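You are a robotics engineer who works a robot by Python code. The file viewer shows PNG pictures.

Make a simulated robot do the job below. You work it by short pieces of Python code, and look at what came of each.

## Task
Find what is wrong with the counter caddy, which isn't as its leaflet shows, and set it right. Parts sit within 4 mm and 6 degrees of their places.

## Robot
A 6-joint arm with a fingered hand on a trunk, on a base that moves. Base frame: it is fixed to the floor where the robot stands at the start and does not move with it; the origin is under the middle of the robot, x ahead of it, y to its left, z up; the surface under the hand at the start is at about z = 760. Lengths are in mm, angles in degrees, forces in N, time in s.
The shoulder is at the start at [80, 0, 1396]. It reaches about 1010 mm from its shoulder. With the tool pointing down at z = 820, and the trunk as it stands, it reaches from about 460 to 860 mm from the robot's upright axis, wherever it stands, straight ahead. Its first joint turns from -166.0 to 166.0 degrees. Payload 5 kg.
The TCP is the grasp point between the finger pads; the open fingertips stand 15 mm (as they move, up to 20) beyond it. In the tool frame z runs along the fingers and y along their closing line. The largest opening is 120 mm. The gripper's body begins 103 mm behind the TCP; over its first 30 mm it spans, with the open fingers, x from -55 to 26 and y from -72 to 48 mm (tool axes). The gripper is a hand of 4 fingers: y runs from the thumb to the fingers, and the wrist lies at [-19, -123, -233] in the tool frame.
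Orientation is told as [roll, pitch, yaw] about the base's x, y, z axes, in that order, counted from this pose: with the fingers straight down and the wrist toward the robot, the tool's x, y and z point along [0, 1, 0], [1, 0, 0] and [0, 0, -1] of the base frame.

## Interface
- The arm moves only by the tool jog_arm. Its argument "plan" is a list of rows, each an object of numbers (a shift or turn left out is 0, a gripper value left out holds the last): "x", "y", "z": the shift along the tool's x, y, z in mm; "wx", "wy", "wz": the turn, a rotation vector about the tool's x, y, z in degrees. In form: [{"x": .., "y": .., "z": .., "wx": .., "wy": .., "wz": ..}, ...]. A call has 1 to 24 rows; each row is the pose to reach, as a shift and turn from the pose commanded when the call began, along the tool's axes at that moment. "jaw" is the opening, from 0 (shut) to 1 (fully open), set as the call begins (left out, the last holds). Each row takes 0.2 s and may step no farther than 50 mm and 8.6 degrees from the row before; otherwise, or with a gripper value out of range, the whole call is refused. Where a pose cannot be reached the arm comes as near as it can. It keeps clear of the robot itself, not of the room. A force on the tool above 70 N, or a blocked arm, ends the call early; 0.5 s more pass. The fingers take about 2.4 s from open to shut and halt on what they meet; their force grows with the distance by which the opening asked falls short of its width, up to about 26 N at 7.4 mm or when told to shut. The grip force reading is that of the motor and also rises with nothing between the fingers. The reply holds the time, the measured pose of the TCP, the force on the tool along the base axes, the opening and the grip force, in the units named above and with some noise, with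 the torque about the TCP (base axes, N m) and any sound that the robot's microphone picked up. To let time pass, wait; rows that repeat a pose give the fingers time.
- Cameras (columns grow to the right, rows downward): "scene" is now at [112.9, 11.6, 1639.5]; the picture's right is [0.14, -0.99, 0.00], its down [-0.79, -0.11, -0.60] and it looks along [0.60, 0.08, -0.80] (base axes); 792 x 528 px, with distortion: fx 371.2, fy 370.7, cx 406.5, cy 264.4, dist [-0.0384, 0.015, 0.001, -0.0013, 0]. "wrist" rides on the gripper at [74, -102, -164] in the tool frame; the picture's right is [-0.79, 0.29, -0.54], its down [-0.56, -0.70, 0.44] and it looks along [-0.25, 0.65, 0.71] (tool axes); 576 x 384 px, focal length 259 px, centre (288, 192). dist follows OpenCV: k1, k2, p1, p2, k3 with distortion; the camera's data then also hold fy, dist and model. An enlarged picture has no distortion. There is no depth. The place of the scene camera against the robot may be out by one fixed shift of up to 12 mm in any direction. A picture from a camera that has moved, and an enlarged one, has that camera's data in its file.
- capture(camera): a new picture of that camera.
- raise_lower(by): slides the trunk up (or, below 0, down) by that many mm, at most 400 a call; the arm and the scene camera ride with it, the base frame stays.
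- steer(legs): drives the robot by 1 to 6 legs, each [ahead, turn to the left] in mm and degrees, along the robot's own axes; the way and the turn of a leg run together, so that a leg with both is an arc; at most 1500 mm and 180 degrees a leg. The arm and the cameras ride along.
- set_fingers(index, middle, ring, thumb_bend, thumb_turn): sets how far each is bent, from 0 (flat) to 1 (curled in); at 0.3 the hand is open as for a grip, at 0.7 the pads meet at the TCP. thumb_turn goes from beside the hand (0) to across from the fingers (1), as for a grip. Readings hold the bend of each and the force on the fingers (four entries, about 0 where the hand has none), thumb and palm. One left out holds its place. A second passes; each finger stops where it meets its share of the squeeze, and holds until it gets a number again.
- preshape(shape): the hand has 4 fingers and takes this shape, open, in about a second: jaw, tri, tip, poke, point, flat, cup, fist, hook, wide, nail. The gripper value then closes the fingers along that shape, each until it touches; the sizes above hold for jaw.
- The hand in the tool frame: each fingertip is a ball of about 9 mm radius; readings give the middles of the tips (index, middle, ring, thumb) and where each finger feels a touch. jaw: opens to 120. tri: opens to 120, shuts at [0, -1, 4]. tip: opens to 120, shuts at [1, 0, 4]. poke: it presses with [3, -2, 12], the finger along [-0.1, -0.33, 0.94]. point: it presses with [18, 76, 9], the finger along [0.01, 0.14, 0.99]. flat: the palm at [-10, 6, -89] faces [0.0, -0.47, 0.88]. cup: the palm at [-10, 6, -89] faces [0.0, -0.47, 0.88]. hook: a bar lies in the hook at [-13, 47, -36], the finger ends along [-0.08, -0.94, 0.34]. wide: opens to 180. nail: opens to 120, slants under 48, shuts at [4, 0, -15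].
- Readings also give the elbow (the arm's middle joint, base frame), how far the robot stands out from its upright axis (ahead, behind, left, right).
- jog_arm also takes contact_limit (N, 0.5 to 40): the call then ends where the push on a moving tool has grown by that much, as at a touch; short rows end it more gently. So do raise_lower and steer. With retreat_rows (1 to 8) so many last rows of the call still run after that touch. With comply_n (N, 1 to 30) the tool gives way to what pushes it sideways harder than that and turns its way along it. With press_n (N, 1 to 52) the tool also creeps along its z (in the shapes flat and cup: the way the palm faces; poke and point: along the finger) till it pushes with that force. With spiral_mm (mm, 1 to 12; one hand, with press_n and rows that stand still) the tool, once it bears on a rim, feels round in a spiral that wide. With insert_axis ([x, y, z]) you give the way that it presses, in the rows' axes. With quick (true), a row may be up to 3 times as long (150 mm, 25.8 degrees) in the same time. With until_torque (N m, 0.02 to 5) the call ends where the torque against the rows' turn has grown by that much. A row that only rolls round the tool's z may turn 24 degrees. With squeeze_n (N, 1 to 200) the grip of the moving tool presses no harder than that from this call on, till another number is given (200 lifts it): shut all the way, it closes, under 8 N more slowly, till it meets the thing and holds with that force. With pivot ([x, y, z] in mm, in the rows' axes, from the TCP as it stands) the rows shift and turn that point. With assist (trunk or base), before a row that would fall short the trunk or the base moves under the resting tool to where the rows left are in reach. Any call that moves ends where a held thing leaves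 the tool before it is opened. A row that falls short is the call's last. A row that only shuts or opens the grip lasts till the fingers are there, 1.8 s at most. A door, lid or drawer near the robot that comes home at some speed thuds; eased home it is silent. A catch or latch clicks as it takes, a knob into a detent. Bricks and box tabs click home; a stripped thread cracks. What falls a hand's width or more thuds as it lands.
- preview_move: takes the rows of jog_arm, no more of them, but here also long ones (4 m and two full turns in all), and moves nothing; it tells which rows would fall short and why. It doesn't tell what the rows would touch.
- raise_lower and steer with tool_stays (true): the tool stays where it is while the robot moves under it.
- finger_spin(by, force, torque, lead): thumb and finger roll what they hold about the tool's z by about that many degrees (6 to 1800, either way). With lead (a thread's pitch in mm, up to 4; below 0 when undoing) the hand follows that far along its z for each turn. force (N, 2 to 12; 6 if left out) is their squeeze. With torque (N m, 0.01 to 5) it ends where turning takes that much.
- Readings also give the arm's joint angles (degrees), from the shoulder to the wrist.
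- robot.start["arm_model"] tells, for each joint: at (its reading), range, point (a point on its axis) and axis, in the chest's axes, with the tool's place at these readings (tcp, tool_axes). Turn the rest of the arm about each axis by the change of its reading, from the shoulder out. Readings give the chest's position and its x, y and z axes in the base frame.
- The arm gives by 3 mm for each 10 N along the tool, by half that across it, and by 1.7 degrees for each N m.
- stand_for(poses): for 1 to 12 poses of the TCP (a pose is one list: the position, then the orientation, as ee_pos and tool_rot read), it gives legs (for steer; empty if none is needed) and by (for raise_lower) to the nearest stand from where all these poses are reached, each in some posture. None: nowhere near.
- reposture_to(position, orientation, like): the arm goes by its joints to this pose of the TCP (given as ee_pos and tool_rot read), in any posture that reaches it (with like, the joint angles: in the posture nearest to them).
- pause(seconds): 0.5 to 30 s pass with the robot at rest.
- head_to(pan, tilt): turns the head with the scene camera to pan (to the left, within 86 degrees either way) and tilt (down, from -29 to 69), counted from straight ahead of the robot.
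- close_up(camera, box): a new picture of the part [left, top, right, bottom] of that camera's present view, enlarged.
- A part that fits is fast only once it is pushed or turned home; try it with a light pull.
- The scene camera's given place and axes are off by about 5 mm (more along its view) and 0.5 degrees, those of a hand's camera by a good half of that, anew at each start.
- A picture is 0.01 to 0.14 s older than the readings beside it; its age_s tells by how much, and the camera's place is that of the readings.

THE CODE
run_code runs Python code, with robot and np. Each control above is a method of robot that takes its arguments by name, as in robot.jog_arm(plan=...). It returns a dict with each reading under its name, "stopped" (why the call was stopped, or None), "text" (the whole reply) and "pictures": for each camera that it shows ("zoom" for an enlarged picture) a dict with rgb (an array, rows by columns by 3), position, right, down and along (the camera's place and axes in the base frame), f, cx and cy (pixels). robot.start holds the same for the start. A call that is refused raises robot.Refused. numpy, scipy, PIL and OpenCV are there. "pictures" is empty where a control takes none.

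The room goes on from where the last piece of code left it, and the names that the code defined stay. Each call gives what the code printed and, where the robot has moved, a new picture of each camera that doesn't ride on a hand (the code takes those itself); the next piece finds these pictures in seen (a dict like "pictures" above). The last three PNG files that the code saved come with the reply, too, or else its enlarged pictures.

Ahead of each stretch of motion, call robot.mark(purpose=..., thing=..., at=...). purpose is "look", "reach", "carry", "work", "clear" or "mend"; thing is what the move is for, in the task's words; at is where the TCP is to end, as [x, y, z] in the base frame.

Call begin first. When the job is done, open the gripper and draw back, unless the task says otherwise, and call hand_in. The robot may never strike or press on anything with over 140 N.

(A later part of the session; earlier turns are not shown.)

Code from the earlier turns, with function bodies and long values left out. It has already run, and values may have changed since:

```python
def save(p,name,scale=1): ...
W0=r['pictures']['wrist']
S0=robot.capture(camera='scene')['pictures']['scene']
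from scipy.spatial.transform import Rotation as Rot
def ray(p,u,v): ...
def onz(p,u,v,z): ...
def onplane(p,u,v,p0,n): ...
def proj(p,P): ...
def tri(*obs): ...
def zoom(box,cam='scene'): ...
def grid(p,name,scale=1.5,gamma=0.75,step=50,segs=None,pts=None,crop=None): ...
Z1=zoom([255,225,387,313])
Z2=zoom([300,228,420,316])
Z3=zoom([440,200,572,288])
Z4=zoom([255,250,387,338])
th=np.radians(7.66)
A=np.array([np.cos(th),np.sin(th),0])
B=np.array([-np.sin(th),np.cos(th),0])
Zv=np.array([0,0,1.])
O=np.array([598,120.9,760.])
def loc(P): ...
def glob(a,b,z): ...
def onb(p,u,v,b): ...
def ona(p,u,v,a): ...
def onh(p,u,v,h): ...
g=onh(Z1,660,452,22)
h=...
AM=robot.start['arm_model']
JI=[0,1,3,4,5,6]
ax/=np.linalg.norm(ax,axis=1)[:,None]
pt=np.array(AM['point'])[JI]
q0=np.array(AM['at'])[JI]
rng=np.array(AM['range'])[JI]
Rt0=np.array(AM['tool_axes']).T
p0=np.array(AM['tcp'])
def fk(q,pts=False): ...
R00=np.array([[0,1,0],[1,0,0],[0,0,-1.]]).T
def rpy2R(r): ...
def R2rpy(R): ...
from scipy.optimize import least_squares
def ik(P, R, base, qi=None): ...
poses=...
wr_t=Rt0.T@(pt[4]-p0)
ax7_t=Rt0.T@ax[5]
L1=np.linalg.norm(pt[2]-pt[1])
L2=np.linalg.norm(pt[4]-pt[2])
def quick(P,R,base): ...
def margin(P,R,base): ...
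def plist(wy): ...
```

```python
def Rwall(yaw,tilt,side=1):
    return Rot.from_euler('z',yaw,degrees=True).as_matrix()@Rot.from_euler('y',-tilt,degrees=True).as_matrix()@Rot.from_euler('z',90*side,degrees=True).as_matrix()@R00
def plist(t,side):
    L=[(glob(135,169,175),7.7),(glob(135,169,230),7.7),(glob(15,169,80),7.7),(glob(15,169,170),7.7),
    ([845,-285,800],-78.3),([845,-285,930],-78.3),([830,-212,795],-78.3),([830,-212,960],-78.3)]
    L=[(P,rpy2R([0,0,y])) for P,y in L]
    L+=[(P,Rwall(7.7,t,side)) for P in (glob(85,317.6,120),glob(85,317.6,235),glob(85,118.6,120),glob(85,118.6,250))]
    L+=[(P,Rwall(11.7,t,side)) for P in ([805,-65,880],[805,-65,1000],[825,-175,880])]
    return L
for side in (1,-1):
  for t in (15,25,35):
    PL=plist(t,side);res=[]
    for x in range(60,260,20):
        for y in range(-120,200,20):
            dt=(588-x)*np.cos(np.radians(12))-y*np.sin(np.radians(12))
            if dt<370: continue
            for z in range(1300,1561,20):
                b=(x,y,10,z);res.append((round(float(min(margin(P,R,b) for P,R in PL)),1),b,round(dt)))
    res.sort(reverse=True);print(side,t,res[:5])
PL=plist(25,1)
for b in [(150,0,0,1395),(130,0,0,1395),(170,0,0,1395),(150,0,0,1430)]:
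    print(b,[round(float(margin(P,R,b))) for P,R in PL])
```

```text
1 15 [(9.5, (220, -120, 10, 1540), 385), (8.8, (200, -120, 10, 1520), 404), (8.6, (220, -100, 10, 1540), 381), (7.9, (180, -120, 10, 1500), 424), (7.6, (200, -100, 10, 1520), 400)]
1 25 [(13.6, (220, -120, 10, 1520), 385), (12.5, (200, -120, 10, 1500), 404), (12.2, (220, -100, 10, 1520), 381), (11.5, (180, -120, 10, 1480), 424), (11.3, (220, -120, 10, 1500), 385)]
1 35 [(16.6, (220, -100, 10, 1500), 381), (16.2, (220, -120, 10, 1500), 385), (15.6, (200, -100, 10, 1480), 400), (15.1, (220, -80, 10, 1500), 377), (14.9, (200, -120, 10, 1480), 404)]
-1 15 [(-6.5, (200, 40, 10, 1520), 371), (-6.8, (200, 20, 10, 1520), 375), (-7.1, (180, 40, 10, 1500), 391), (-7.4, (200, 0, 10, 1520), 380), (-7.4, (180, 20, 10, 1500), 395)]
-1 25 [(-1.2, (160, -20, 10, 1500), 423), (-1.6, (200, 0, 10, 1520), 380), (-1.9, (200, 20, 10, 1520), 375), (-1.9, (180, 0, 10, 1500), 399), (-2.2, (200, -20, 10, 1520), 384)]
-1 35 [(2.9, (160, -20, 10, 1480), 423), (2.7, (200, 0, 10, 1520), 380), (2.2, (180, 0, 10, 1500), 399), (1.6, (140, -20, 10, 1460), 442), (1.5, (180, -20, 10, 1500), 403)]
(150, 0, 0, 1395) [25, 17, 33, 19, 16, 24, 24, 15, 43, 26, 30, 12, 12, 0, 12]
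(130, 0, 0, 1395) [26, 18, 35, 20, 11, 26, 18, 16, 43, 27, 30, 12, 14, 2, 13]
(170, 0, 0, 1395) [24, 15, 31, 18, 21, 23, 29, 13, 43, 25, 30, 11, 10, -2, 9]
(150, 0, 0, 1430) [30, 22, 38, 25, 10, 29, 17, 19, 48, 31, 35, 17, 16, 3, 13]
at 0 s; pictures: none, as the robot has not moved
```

```python
PL=plist(28,1)
PL+=[(P,Rwall(9,28,1)) for P in ([790,-40,980],[760,30,1030],[720,110,1055],[680,240,1055],[650,360,1040])]
PL+=[([780,0,1000],rpy2R([0,0,-50])),([800,-150,1000],rpy2R([0,0,-78]))]
for b in [(150,0,0,1395),(150,0,0,1440),(170,0,0,1440),(170,0,0,1470),(185,0,0,1470),(170,-30,-15,1460)]:
    print(b,[round(float(margin(P,R,b))) for P,R in PL])
print('leaflet BR',onz(Z3,83,189,760), tri((Z3,83,189),(W0,446/2,358/2)))
print('leaflet TR',tri((S0,453.5,132.5),(W0,614/2,57/2)))
print('orange',onz(S0,430,249,760),'green',onz(S0,419,293,760),'black',onz(Z2,478,125,760))
z=zoom([440,300,704,476]);save(z,'a.png')
```

```text
(150, 0, 0, 1395) [25, 17, 33, 19, 16, 24, 24, 15, 46, 28, 33, 14, 13, 2, 13, 5, 1, 1, 7, 16, 6, 4]
(150, 0, 0, 1440) [32, 23, 40, 26, 8, 29, 15, 20, 52, 35, 39, 21, 18, 6, 13, 9, 6, 6, 13, 23, 12, 9]
(170, 0, 0, 1440) [30, 22, 38, 25, 13, 29, 21, 19, 52, 35, 38, 21, 17, 4, 16, 8, 5, 5, 13, 22, 11, 8]
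(170, 0, 0, 1470) [35, 27, 42, 29, 7, 31, 15, 22, 55, 39, 42, 25, 20, 7, 13, 11, 8, 9, 17, 27, 15, 12]
(185, 0, 0, 1470) [34, 26, 41, 28, 11, 31, 18, 21, 54, 39, 40, 23, 19, 6, 16, 10, 7, 8, 17, 26, 14, 11]
(170, -30, -15, 1460) [34, 26, 41, 27, 12, 28, 18, 18, 47, 41, 44, 27, 22, 9, 19, 13, 10, 11, 19, 28, 11, 8]
leaflet BR [920.7 -25.8 760. ] (array([944.3, -26.5, 734.3]), [0.4, 0.4])
leaflet TR (array([1048.3,    7.5, 1032. ]), [2.0, 2.0])
orange [837.8  41.4 760. ] green [674.5  55.6 760. ] black [813.9 212.1 760. ]
at 0 s; pictures: a.png
```

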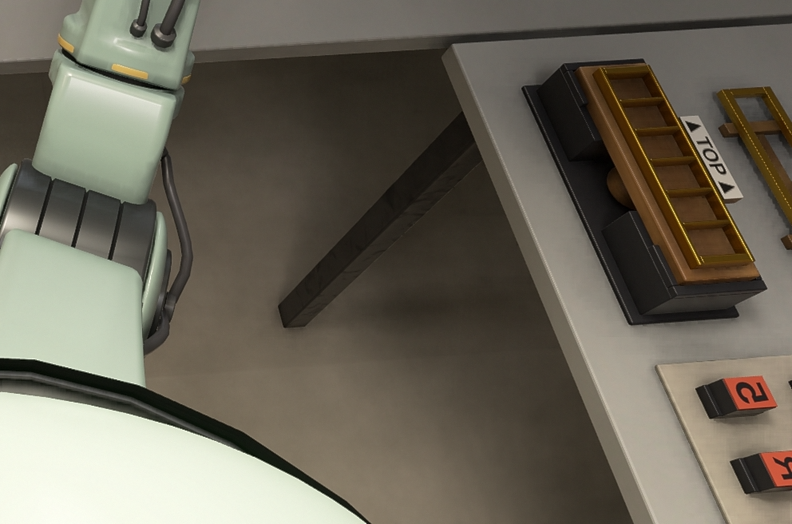

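```python
print(margin([709.4,-85.3,1025.4],R00,(170,0,0,1440)))
def show(r,keys=('time','stopped','ee_pos','tool_rot','wrist_force','moment','opening','grasp_force','finger forces','fingertips','joint angles')):
    print({k:r.get(k) for k in keys})
robot.mark(purpose='reach',thing='sign of the counter caddy',at=[709,306,1000])
r=robot.raise_lower(by=45,tool_stays=True); show(r)
r=robot.steer(legs=[[170,0]],tool_stays=True); print(r['text'])
```

```text
14.897392554740179
{'time': 1.4, 'stopped': None, 'ee_pos': [709.6, -85.3, 1025.1], 'tool_rot': [0.1, 0.0, 0.0], 'wrist_force': [-0.4, -0.3, 0.7], 'moment': [0.02, 0.0, -0.03], 'opening': 119.5, 'grasp_force': 0.1, 'finger forces': [0.0, 0.0, 0.1, 0.0, 0.0, 0.0], 'fingertips': [[8.1, 67.8, 4.4], [-14.2, 68.8, 5.1], [-36.2, 68.6, 0.9], [0.3, -69.2, 2.2]], 'joint angles': [11.7, 26.8, 0.0, 98.6, 7.0, -89.0, -9.5]}
time: 5.3
ee_pos: [713.9, -84.9, 1024.9]
tool_rot: [0.1, 0.0, 0.1]
wrist_force: [0.0, 0.2, 0.0]
moment: [0.01, 0.01, 0.01]
opening: 119.5
grasp_force: 0.1
shape: jaw
bend: [0.3, 0.3, 0.3, 0.3, 0.97]
finger forces: [0.0, 0.1, 0.0, 0.0, 0.0, 0.1]
fingertips: [[8.1, 67.8, 4.4], [-14.2, 68.8, 5.1], [-36.2, 68.6, 0.9], [0.3, -69.2, 2.2]]
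joint angles: [17.3, 7.2, 0.0, 129.0, 10.5, -100.3, -12.0]
elbow: [337.6, -26.0, 1037.8]
trunk travel left (down, up): [-718.0, 122.0]
robot x, y, heading: [175.0, 0.3, 0.2]
stands out: [632.0, 296.0, 338.0, 338.0]
chest position: [174.3, -0.1, 1438.8]
chest axes: [[1.0, 0.0016, -0.0007], [-0.0016, 1.0, 0.0], [0.0007, 0.0, 1.0]]
head pan, tilt: [8.0, 53.0]
at 5 s; pictures: scene
```

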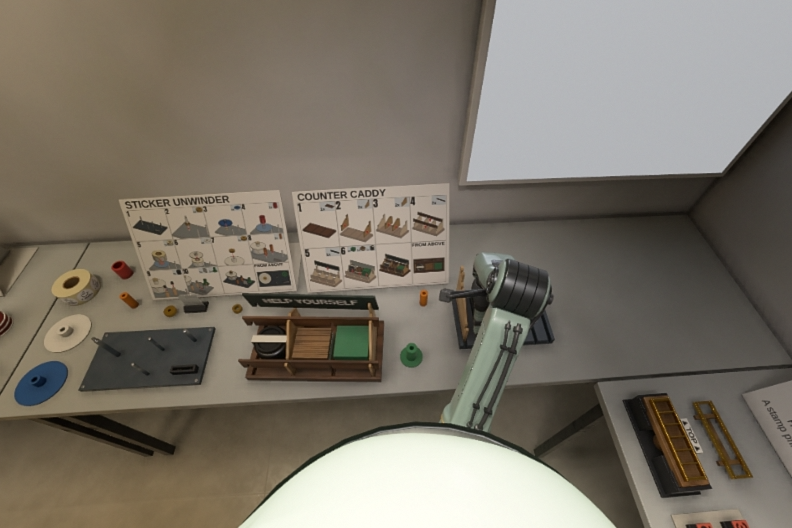

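```python
S1=seen['scene']; print({k:v for k,v in S1.items() if k!='rgb'})
Y1=zoom([232,290,364,385]);Y2=zoom([275,290,407,385]); Y3=zoom([435,262,567,355])
W1=robot.capture(camera='wrist')['pictures']['wrist']
grid(Y1,'a.png');grid(Y2,'b.png');grid(Y3,'c.png')
for z in (Y1,Y2,Y3): print(z['f'],z['cx'],z['cy'],z['rgb'].shape)
```

```text
{'position': array([ 287.2,   11.9, 1682.7]), 'right': array([ 0.1, -1. , -0. ]), 'down': array([-0.8, -0.1, -0.6]), 'along': array([ 0.6,  0.1, -0.8]), 'f': 371.2, 'cx': 406.5, 'cy': 264.4, 'fy': 370.7, 'dist': array([-0.,  0.,  0., -0.,  0.]), 'model': 'radial', 'age_s': 0.051}
2022.0 991.1 -139.7 (524, 792, 3)
2029.1 755.9 -140.2 (524, 792, 3)
2067.2 -134.9 14.0 (524, 792, 3)
at 5 s; pictures: a.png, b.png, c.png
```

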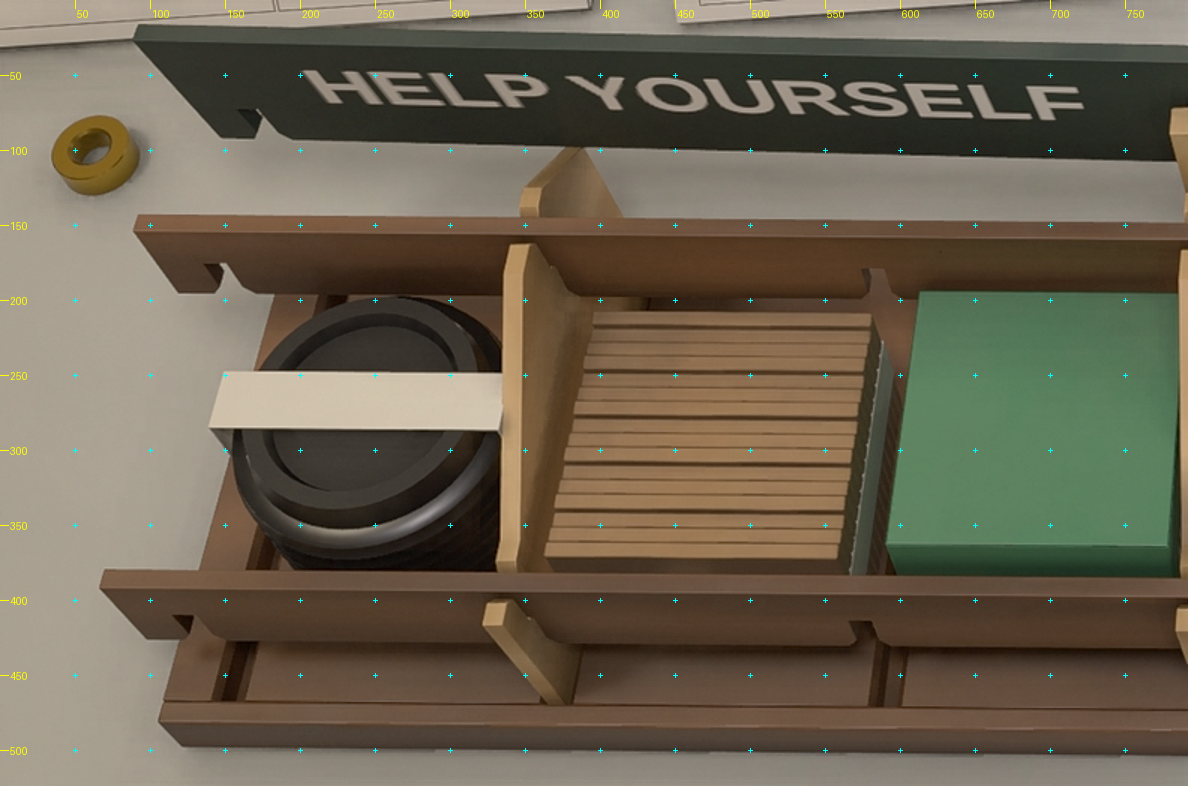

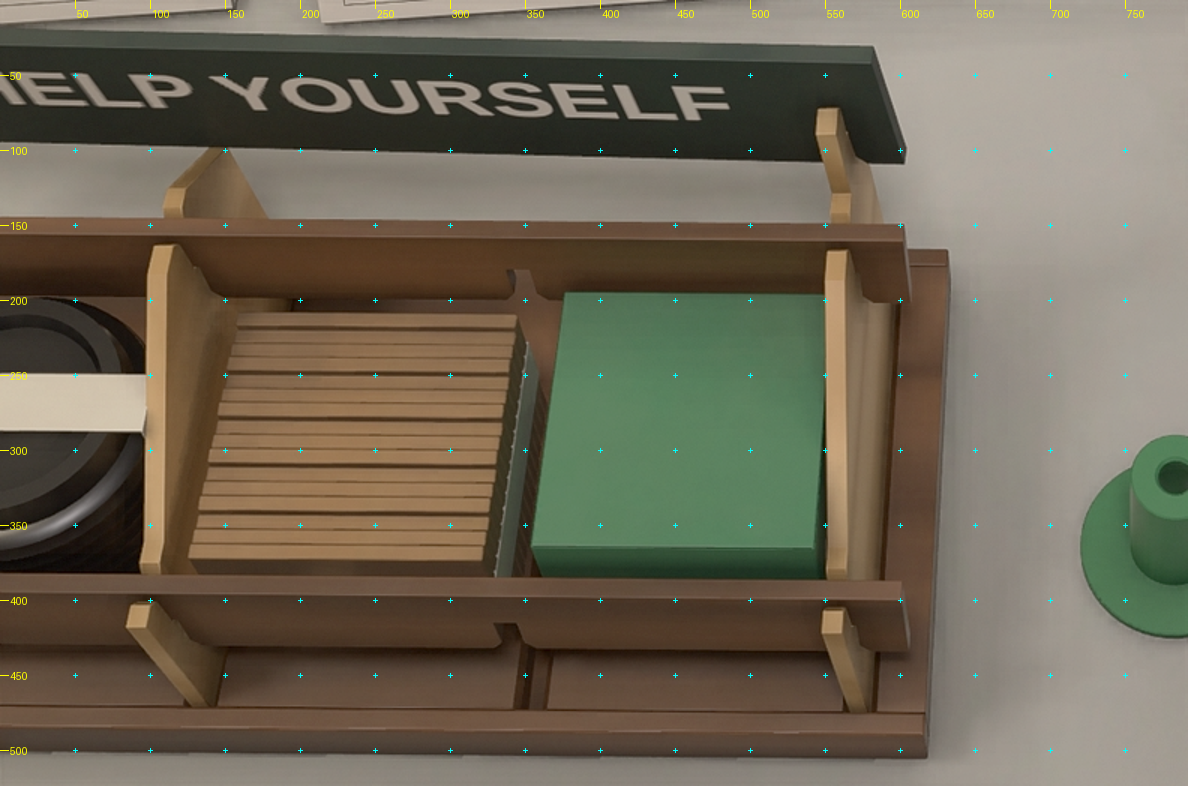

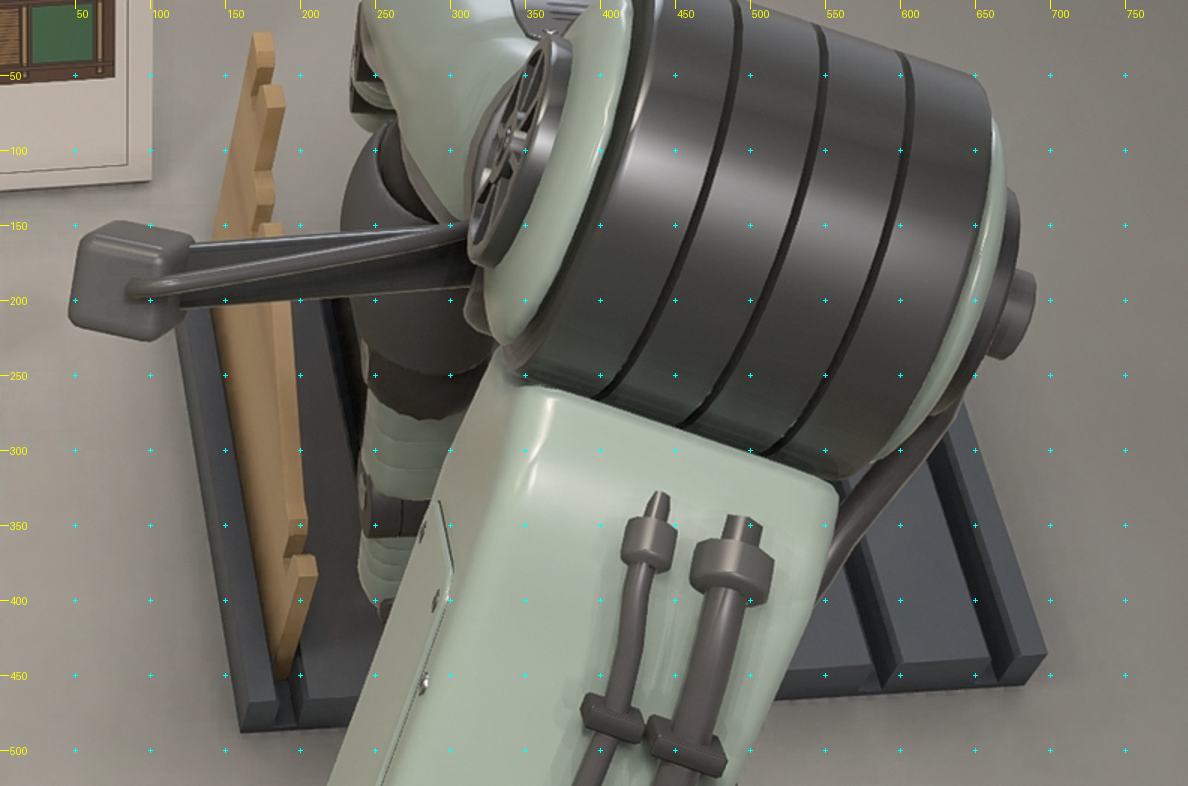

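```python
pairs={'FRtop':((Z2,582,486),(Y2,616,488)),'FRbot':((Z2,584,511),(Y2,618,505)),'BRtop':((Z2,592,197),(Y2,631,166)),'FLtop':((Z1,61,499),(Y1,105,479)),'FLbot':((Z4,75,373),(Y1,121,497)),
'frail L top front':((Z1,27,393),(Y1,66,391)),'frail L top back':((Z1,30,383),(Y1,69,379)),'frail L bot':((Z1,55,441),(Y1,97,425)),'frail R top front':((Z2,570,380),(Y2,600,399)),'frail R top back':((Z2,570,369),(Y2,601,387)),'frail R bot':((Z2,573,429),(Y2,605,434)),
'brail L top front':((Z1,46,164),(Y1,88,153)),'brail L top back':((Z1,48,155),(Y1,92,142)),'brail L bot':((Z1,73,218),(Y1,119,195)),'brail R top front':((Z2,570,150),(Y2,602,160)),'brail R top back':((Z2,570,141),(Y2,602,149)),'brail R bot':((Z2,573,204),(Y2,606,201)),
'sign L top front':((Z1,45,39),(Y1,88,27)),'sign L bot':((Z1,98,123),(Y1,147,91)),'sign R top front':((Z2,551,19),(Y2,581,42)),'sign R top back':((Z2,551,9),(Y2,582,31)),'sign R bot':((Z2,569,106),(Y2,603,109)),
'green FL':((Z1,556,361),(Y1,591,363)),'green BL':((Z1,573,211),(Y1,613,194)),'stir FR':((Z1,522,376),(Y1,557,372)),'stir FL':((Z1,326,375),(Y1,363,371)),'stir BR':((Z1,539,231),(Y1,580,209)),'bail FL':((Z1,99,290),(Y1,139,285)),'bail BL':((Z1,108,256),(Y1,149,247)),
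'div front top R':((Z1,298,415),(Y1,334,416)),'div top R':((Z1,312,172),(Y1,353,162)),'post R':((Z2,526,56),(Y2,557,72)),'wall top R':((Z2,532,156),(Y2,564,167)),'wall front top':((Z2,531,399),(Y2,562,420)),
'rack FLbot':((Z3,145,516),(Y3,160,488)),'rack FRbot':((Z3,660,487),(Y3,683,456)),'rack FRtop':((Z3,675,460),(Y3,698,435)),'rwall top':((Z3,164,47),(Y3,180,21)),'rwall front':((Z3,196,392),(Y3,212,383))}
for k,v in pairs.items():
    X,e=tri(*v);print(k,X,loc(X),e[0])
```

```text
FRtop [599.8 121.  778.7] [ 1.8 -0.2 18.7] 0.4
FRbot [600.1 121.1 755.6] [ 2.1 -0.1 -4.4] 0.1
BRtop [762.4 143.3 777.7] [166.    0.3  17.7] 0.1
FLtop [555.7 458.5 776.6] [  3.1 340.2  16.6] 0.0
FLbot [553.7 456.3 759.7] [  0.8 338.3  -0.3] 0.2
frail L top front [571.8 459.9 839.5] [ 19.2 339.5  79.5] 0.0
frail L top back [577.6 461.4 838.4] [ 25.2 340.1  78.4] 0.1
frail L bot [571.9 460.2 800. ] [ 19.4 339.8  40. ] 0.2
frail R top front [616.2 127.3 839.8] [18.9  3.9 79.8] 0.0
frail R top back [621.4 128.  840.4] [24.1  3.9 80.4] 0.2
frail R bot [616.  127.4 799.9] [18.7  4.1 39.9] 0.0
brail L top front [665.9 475.1 879.3] [114.5 342.  119.3] 0.1
brail L top back [672.6 477.3 876.9] [121.4 343.2 116.9] 0.2
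brail L bot [665.1 474.3 840.9] [113.6 341.3  80.9] 0.0
brail R top front [709.8 141.7 880. ] [113.6   5.7 120. ] 0.0
brail R top back [716.1 142.9 878.5] [120.    6.  118.5] 0.1
brail R bot [710.  142.  840.5] [113.8   6.   80.5] 0.2
sign L top front [713.1 484.4 908.6] [162.5 344.9 148.6] 0.1
sign L bot [717.6 480.5 845.5] [166.5 340.5  85.5] 0.1
sign R top front [734.8 152.1 937.1] [139.7  12.7 177.1] 0.0
sign R top back [740.1 152.8 937.6] [145.1  12.7 177.6] 0.1
sign R bot [737.2 146.7 877.1] [141.4   7.1 117.1] 0.2
green FL [611.2 233.1 853.5] [ 28.1 109.4  93.5] 0.0
green BL [691.8 244.4 853.5] [109.5 109.9  93.5] 0.2
stir FR [610.7 250.3 839. ] [ 29.9 126.6  79. ] 0.3
stir FL [598.9 334.6 839.6] [ 29.4 211.7  79.6] 0.1
stir BR [689.6 261.7 838.3] [109.5 127.4  78.3] 0.1
bail FL [616.2 438.  859. ] [ 60.3 311.9  99. ] 0.0
bail BL [633.9 440.3 859.8] [ 78.2 311.8  99.8] 0.0
div front top R [577.6 340.6 839.2] [  9.  220.4  79.2] 0.1
div top R [679.  356.9 877.8] [111.8 223.1 117.8] 0.2
post R [731.2 163.5 915.3] [137.7  24.5 155.3] 0.1
wall top R [703.7 157.6 880.6] [109.7  22.3 120.6] 0.0
wall front top [605.1 142.1 838.6] [ 9.9 20.1 78.6] 0.3
rack FLbot [718.4 -69.6 752. ] [  94.  -204.9   -8. ] 0.1
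rack FRbot [ 770.8 -319.5  752.3] [ 112.5 -459.5   -7.7] 0.2
rack FRtop [ 771.  -319.5  775.2] [ 112.7 -459.5   15.2] 0.1
rwall top [882.6 -52.  906.1] [ 259.  -209.3  146.1] 0.1
rwall front [735.2 -82.6 833. ] [ 108.8 -220.    73. ] 0.3
at 5 s; pictures: none, as the robot has not moved
```

```python
from scipy.spatial.transform import Slerp
from scipy.interpolate import CubicSpline, PchipInterpolator
LAST=[r]
def pose(r=None):
    r=r or LAST[0]; return np.array(r['ee_pos'],float),rpy2R(r['tool_rot'])
CMD=list(pose(r))
def path(wps,v=45,w=7.5,rnd=40,ease=3,start=None):
    """wps: list of (P,R). corner-rounded path, sampled at most v mm and w deg a row"""
    P0,R0=start or CMD
    Ps=[np.array(P0,float)]+[np.array(p,float) for p,_ in wps];Rs=Rot.from_matrix([R0]+[R for _,R in wps])
    n=len(Ps);sl=Slerp(np.arange(n),Rs)
    seg=[np.linalg.norm(Ps[i+1]-Ps[i])+1e-6 for i in range(n-1)]
    pts=[];ts=[]
    def lin(t):
        i=min(int(t),n-2);return Ps[i]+(Ps[i+1]-Ps[i])*(t-i)
    rr=rnd if isinstance(rnd,(list,tuple)) else [rnd]*(n-2)
    for t in np.linspace(0,n-1,300*(n-1)+1):
        p=lin(t);k=int(round(t))
        if 0<k<n-1 and rr[k-1]>0:
            da=min(rr[k-1]/seg[k-1],.5);db=min(rr[k-1]/seg[k],.5)
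            if k-da<t<k+db:
                s=.5*(t-(k-da))/da if t<k else .5+.5*(t-k)/db
                p=(1-s)**2*lin(k-da)+2*s*(1-s)*Ps[k]+s*s*lin(k+db)
        pts.append(p);ts.append(t)
    pts=np.array(pts);ts=np.array(ts);RR=sl(ts)
    vv=np.array(v if isinstance(v,(list,tuple)) else [v]*(n-1),float)[np.minimum(ts[:-1].astype(int),n-2)]
    c=np.maximum(np.linalg.norm(np.diff(pts,axis=0),axis=1)/vv,np.degrees((RR[1:]*RR[:-1].inv()).magnitude())/w)
    c=np.r_[0,np.cumsum(c+1e-9)];T=c[-1]
    N=max(1,int(np.ceil(T)))
    while True:
        k=np.arange(N)+.5;wt=np.minimum(1,np.minimum(k,N-k)/max(ease,.5))
        if T*wt.max()/wt.sum()<=1.0: break
        N+=1
    s=np.cumsum(wt)/wt.sum()*T
    tt=np.clip(np.interp(s,c,ts),0,n-1)
    return [(np.array([np.interp(t,ts,pts[:,j]) for j in range(3)]),sl(t).as_matrix()) for t in tt]
def rows(ps):
    P0,R0=CMD;out=[]
    for P,R in ps:
        d=R0.T@(P-P0);w=np.degrees(Rot.from_matrix(R0.T@R).as_rotvec())
        out.append(dict(zip(('x','y','z','wx','wy','wz'),[round(float(x),3) for x in (*d,*w)])))
    return out
BASE=(174.3,0,0.1,1439)
def run(ps,**kw):
    while ps:
        part,ps=ps[:24],ps[24:]
        r=robot.jog_arm(plan=rows(part),**kw);LAST[0]=r
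        if r['stopped']:
            CMD[:]=pose(r);print('STOPPED',r['stopped']);return r
        CMD[:]=part[-1]
    return r
def check(ps): 
    print(len(ps),'rows, min margin',round(float(min(margin(P,R,BASE) for P,R in ps)),1))
def st(r=None):
    r=r or LAST[0];P,R=pose(r)
    print('t',r['time'],'P',P,'rpy',r['tool_rot'],'dP',P-CMD[0],'dR',np.degrees(Rot.from_matrix(R@CMD[1].T).as_rotvec()),'F',r['wrist_force'],'M',r['moment'],'open',r['opening'],'gf',r['grasp_force'],'ff',r['finger forces'],'\n tips',r['fingertips'],'bend',r['bend'],'q',r['joint angles'])
    for l in r['text'].split('\n'):
        if any(w in l for w in ('sound','touch','heard','short','stop')): print('  >>',l)
def wrist():
    p=robot.capture(camera='wrist')['pictures']['wrist'];p['tcp']=pose();return p
def wzoom(box):
    p=zoom(box,'wrist');p['tcp']=pose();return p
Rsign=rpy2R([-4.9,0,3.7]); Psign=np.array([727,318.5,923.])
hov=Psign-Rsign[:,2]*55
ps=path([([722,200,1020],rpy2R([-3.5,0,2.7])),(hov,Rsign)],rnd=100); check(ps)
robot.mark(purpose='reach',thing='sign of the counter caddy',at=hov.tolist())
r=run(ps,jaw=0.4);st()
W2=wrist();grid(W2,'a.png',2)
Y4=zoom([232,270,407,385]);grid(Y4,'b.png')
```

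```text
13 rows, min margin 14.9
t 8.4 P [725.5 324.1 979.4] rpy [-5.2, 0.0, 3.9] dP [-1.2  0.9  1.6] dR [-0.3 -0.   0.2] F [-0.7, 0.4, -0.1] M [-0.02, 0.05, 0.02] open 48.1 gf 0.0 ff [0.0, 0.0, 0.0, 0.1, 0.0, 0.0] 
 tips [[8.1, 34.0, 4.8], [-14.3, 32.6, 5.5], [-35.9, 34.0, 0.0], [0.1, -34.5, 2.4]] bend [0.54, 0.54, 0.54, 0.53, 1.0] q [-42.0, 18.1, 0.0, 104.0, -25.5, -93.6, 28.3]
at 8 s; pictures: scene, a.png, b.png
```

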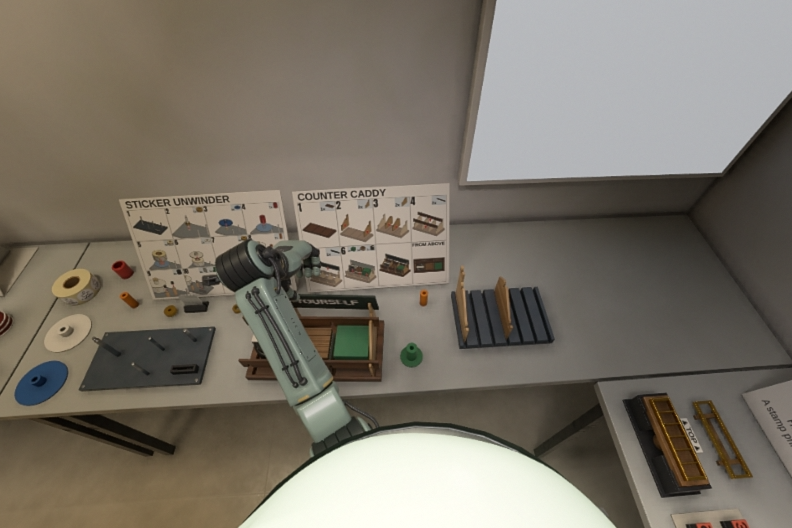

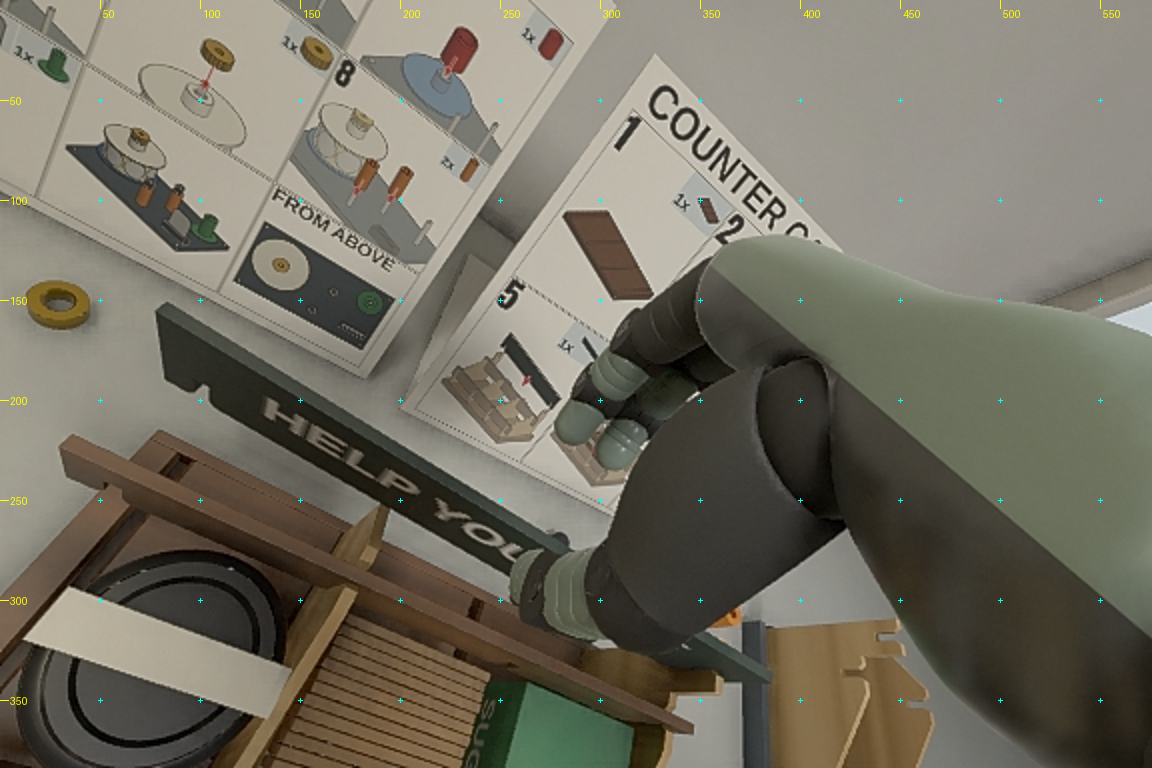

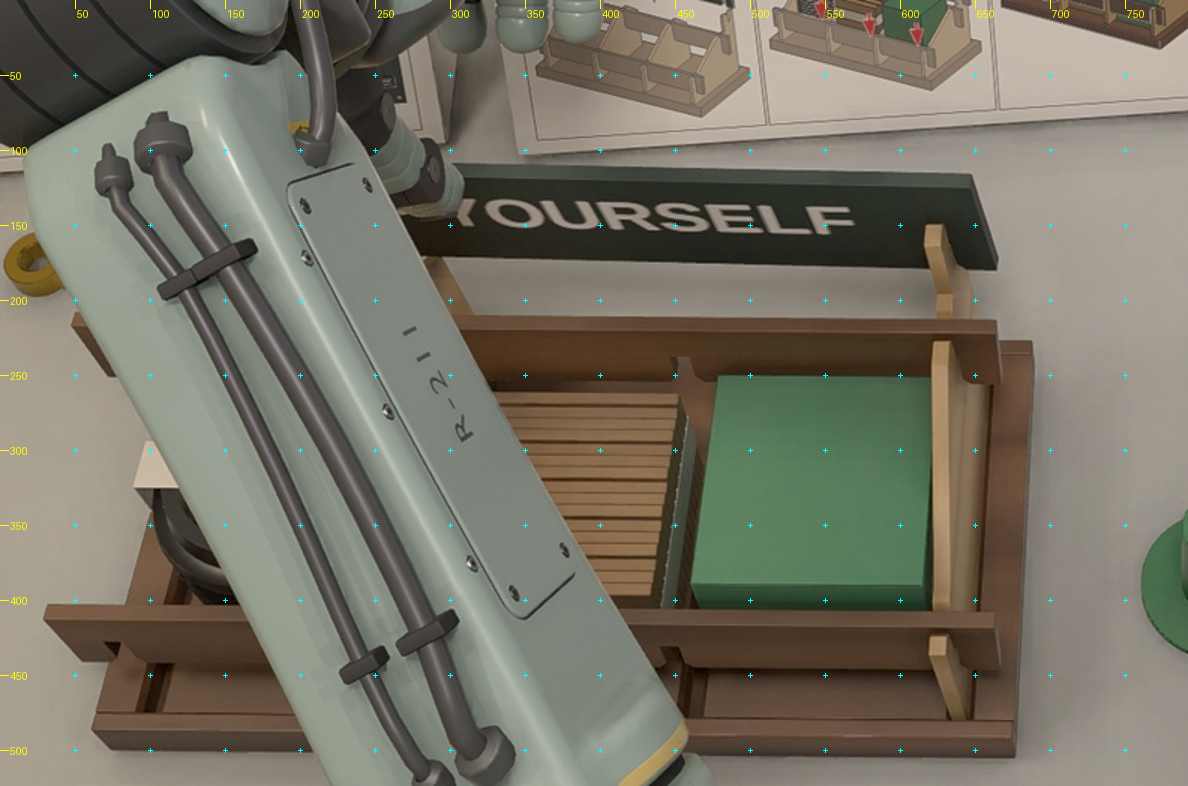

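```python
def tipsw(r=None):
    r=r or LAST[0];P,R=pose(r);return np.array([P+R@np.array(t) for t in r['fingertips']])
T2=tipsw();r2=LAST[0]
Y5=zoom([440,262,567,355]);grid(Y5,'a.png')
Y6=zoom([250,228,350,315]);grid(Y6,'b.png',pts=T2)
print(proj(Y6,T2),Y6['f'])
W2a=wzoom([220,160,364,330]);grid(W2a,'c.png',pts=T2);print(proj(W2a,T2),W2a['f'],W2a['rgb'].shape)
```

```text
[[396.6 260.9]
 [451.  265.2]
 [500.9 254.4]
 [370.  405. ]] 2219.9
[[278.3 108. ]
 [321.3 142.4]
 [372.3 163.6]
 [238.6 283.7]] 584.3 (384, 576, 3)
at 8 s; pictures: a.png, b.png, c.png
```

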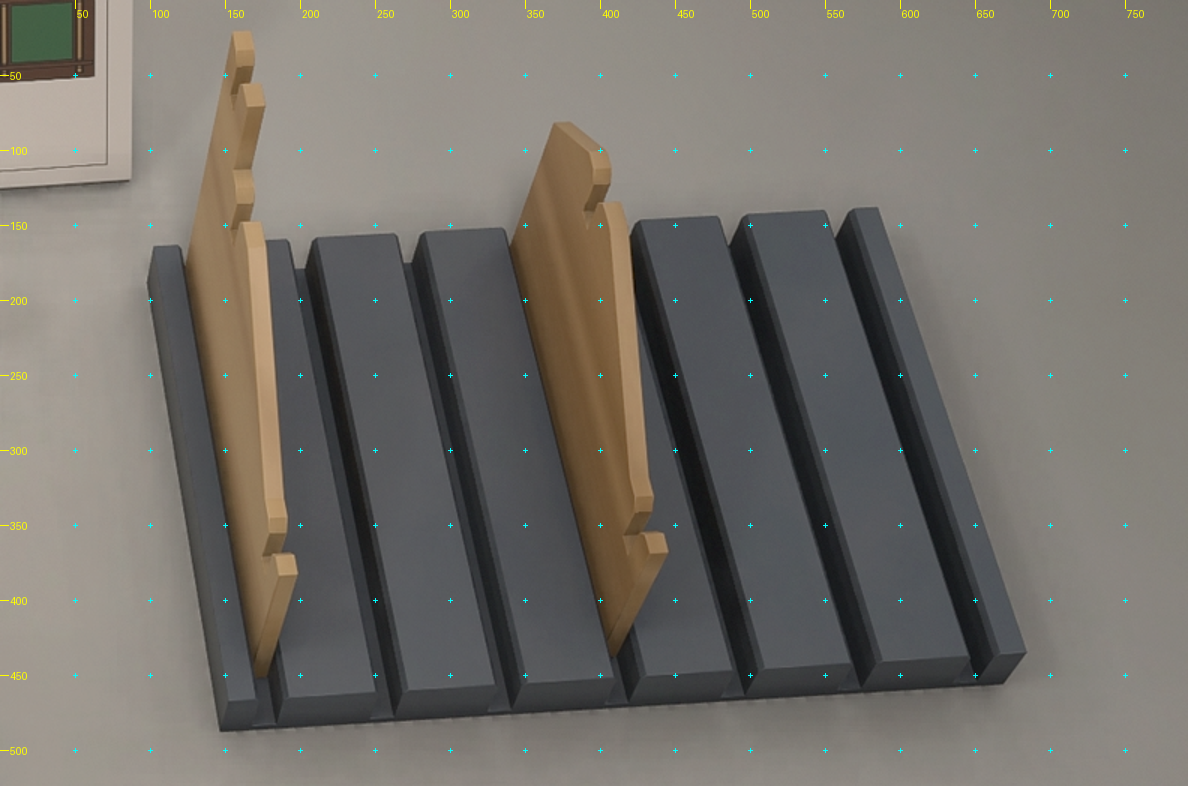

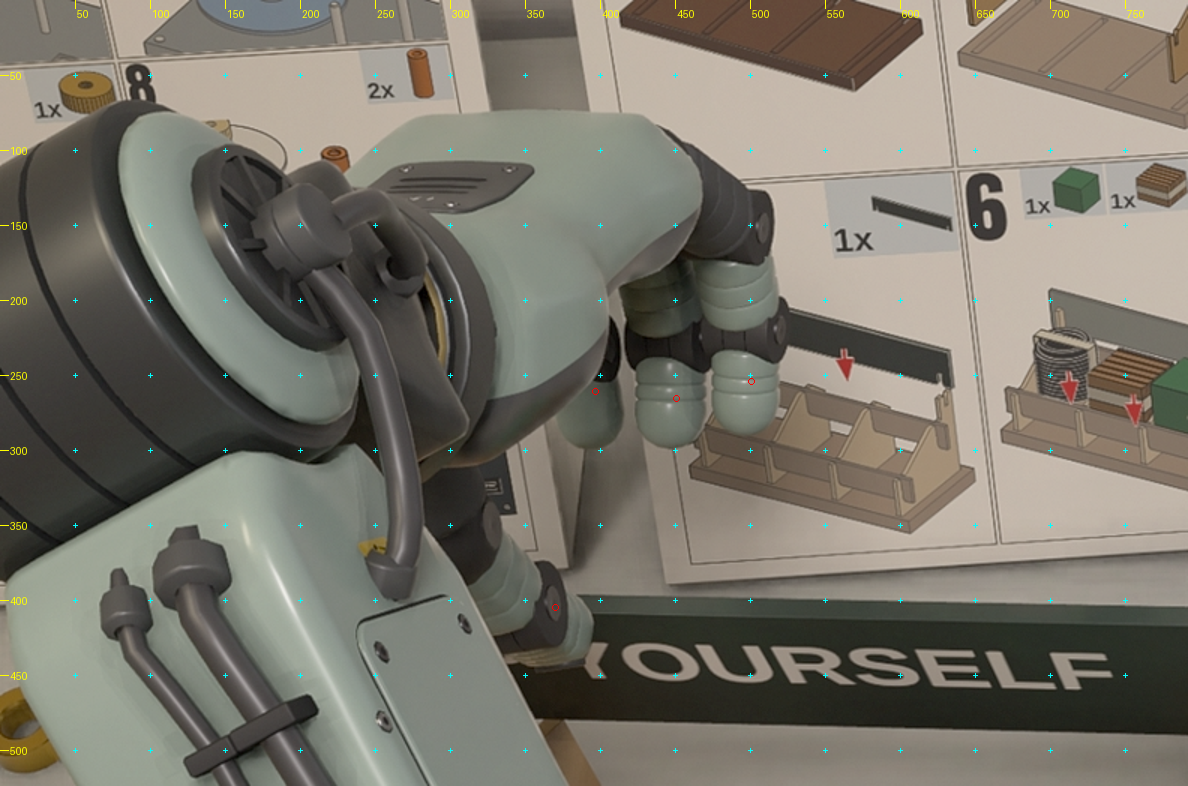

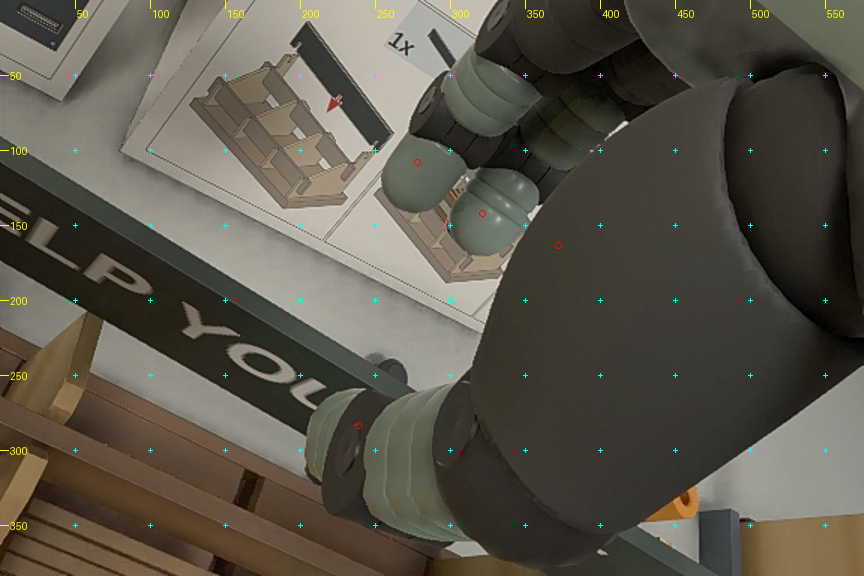

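```python
W2b=wzoom([10,140,190,260]);grid(W2b,'a.png')
W2c=wzoom([0,250,200,384]);grid(W2c,'b.png')
W2d=wzoom([300,284,480,384]);grid(W2d,'c.png')
print(W2b['rgb'].shape,W2c['rgb'].shape,W2d['rgb'].shape)
```

```text
(384, 576, 3) (384, 576, 3) (384, 576, 3)
at 8 s; pictures: a.png, b.png, c.png
```

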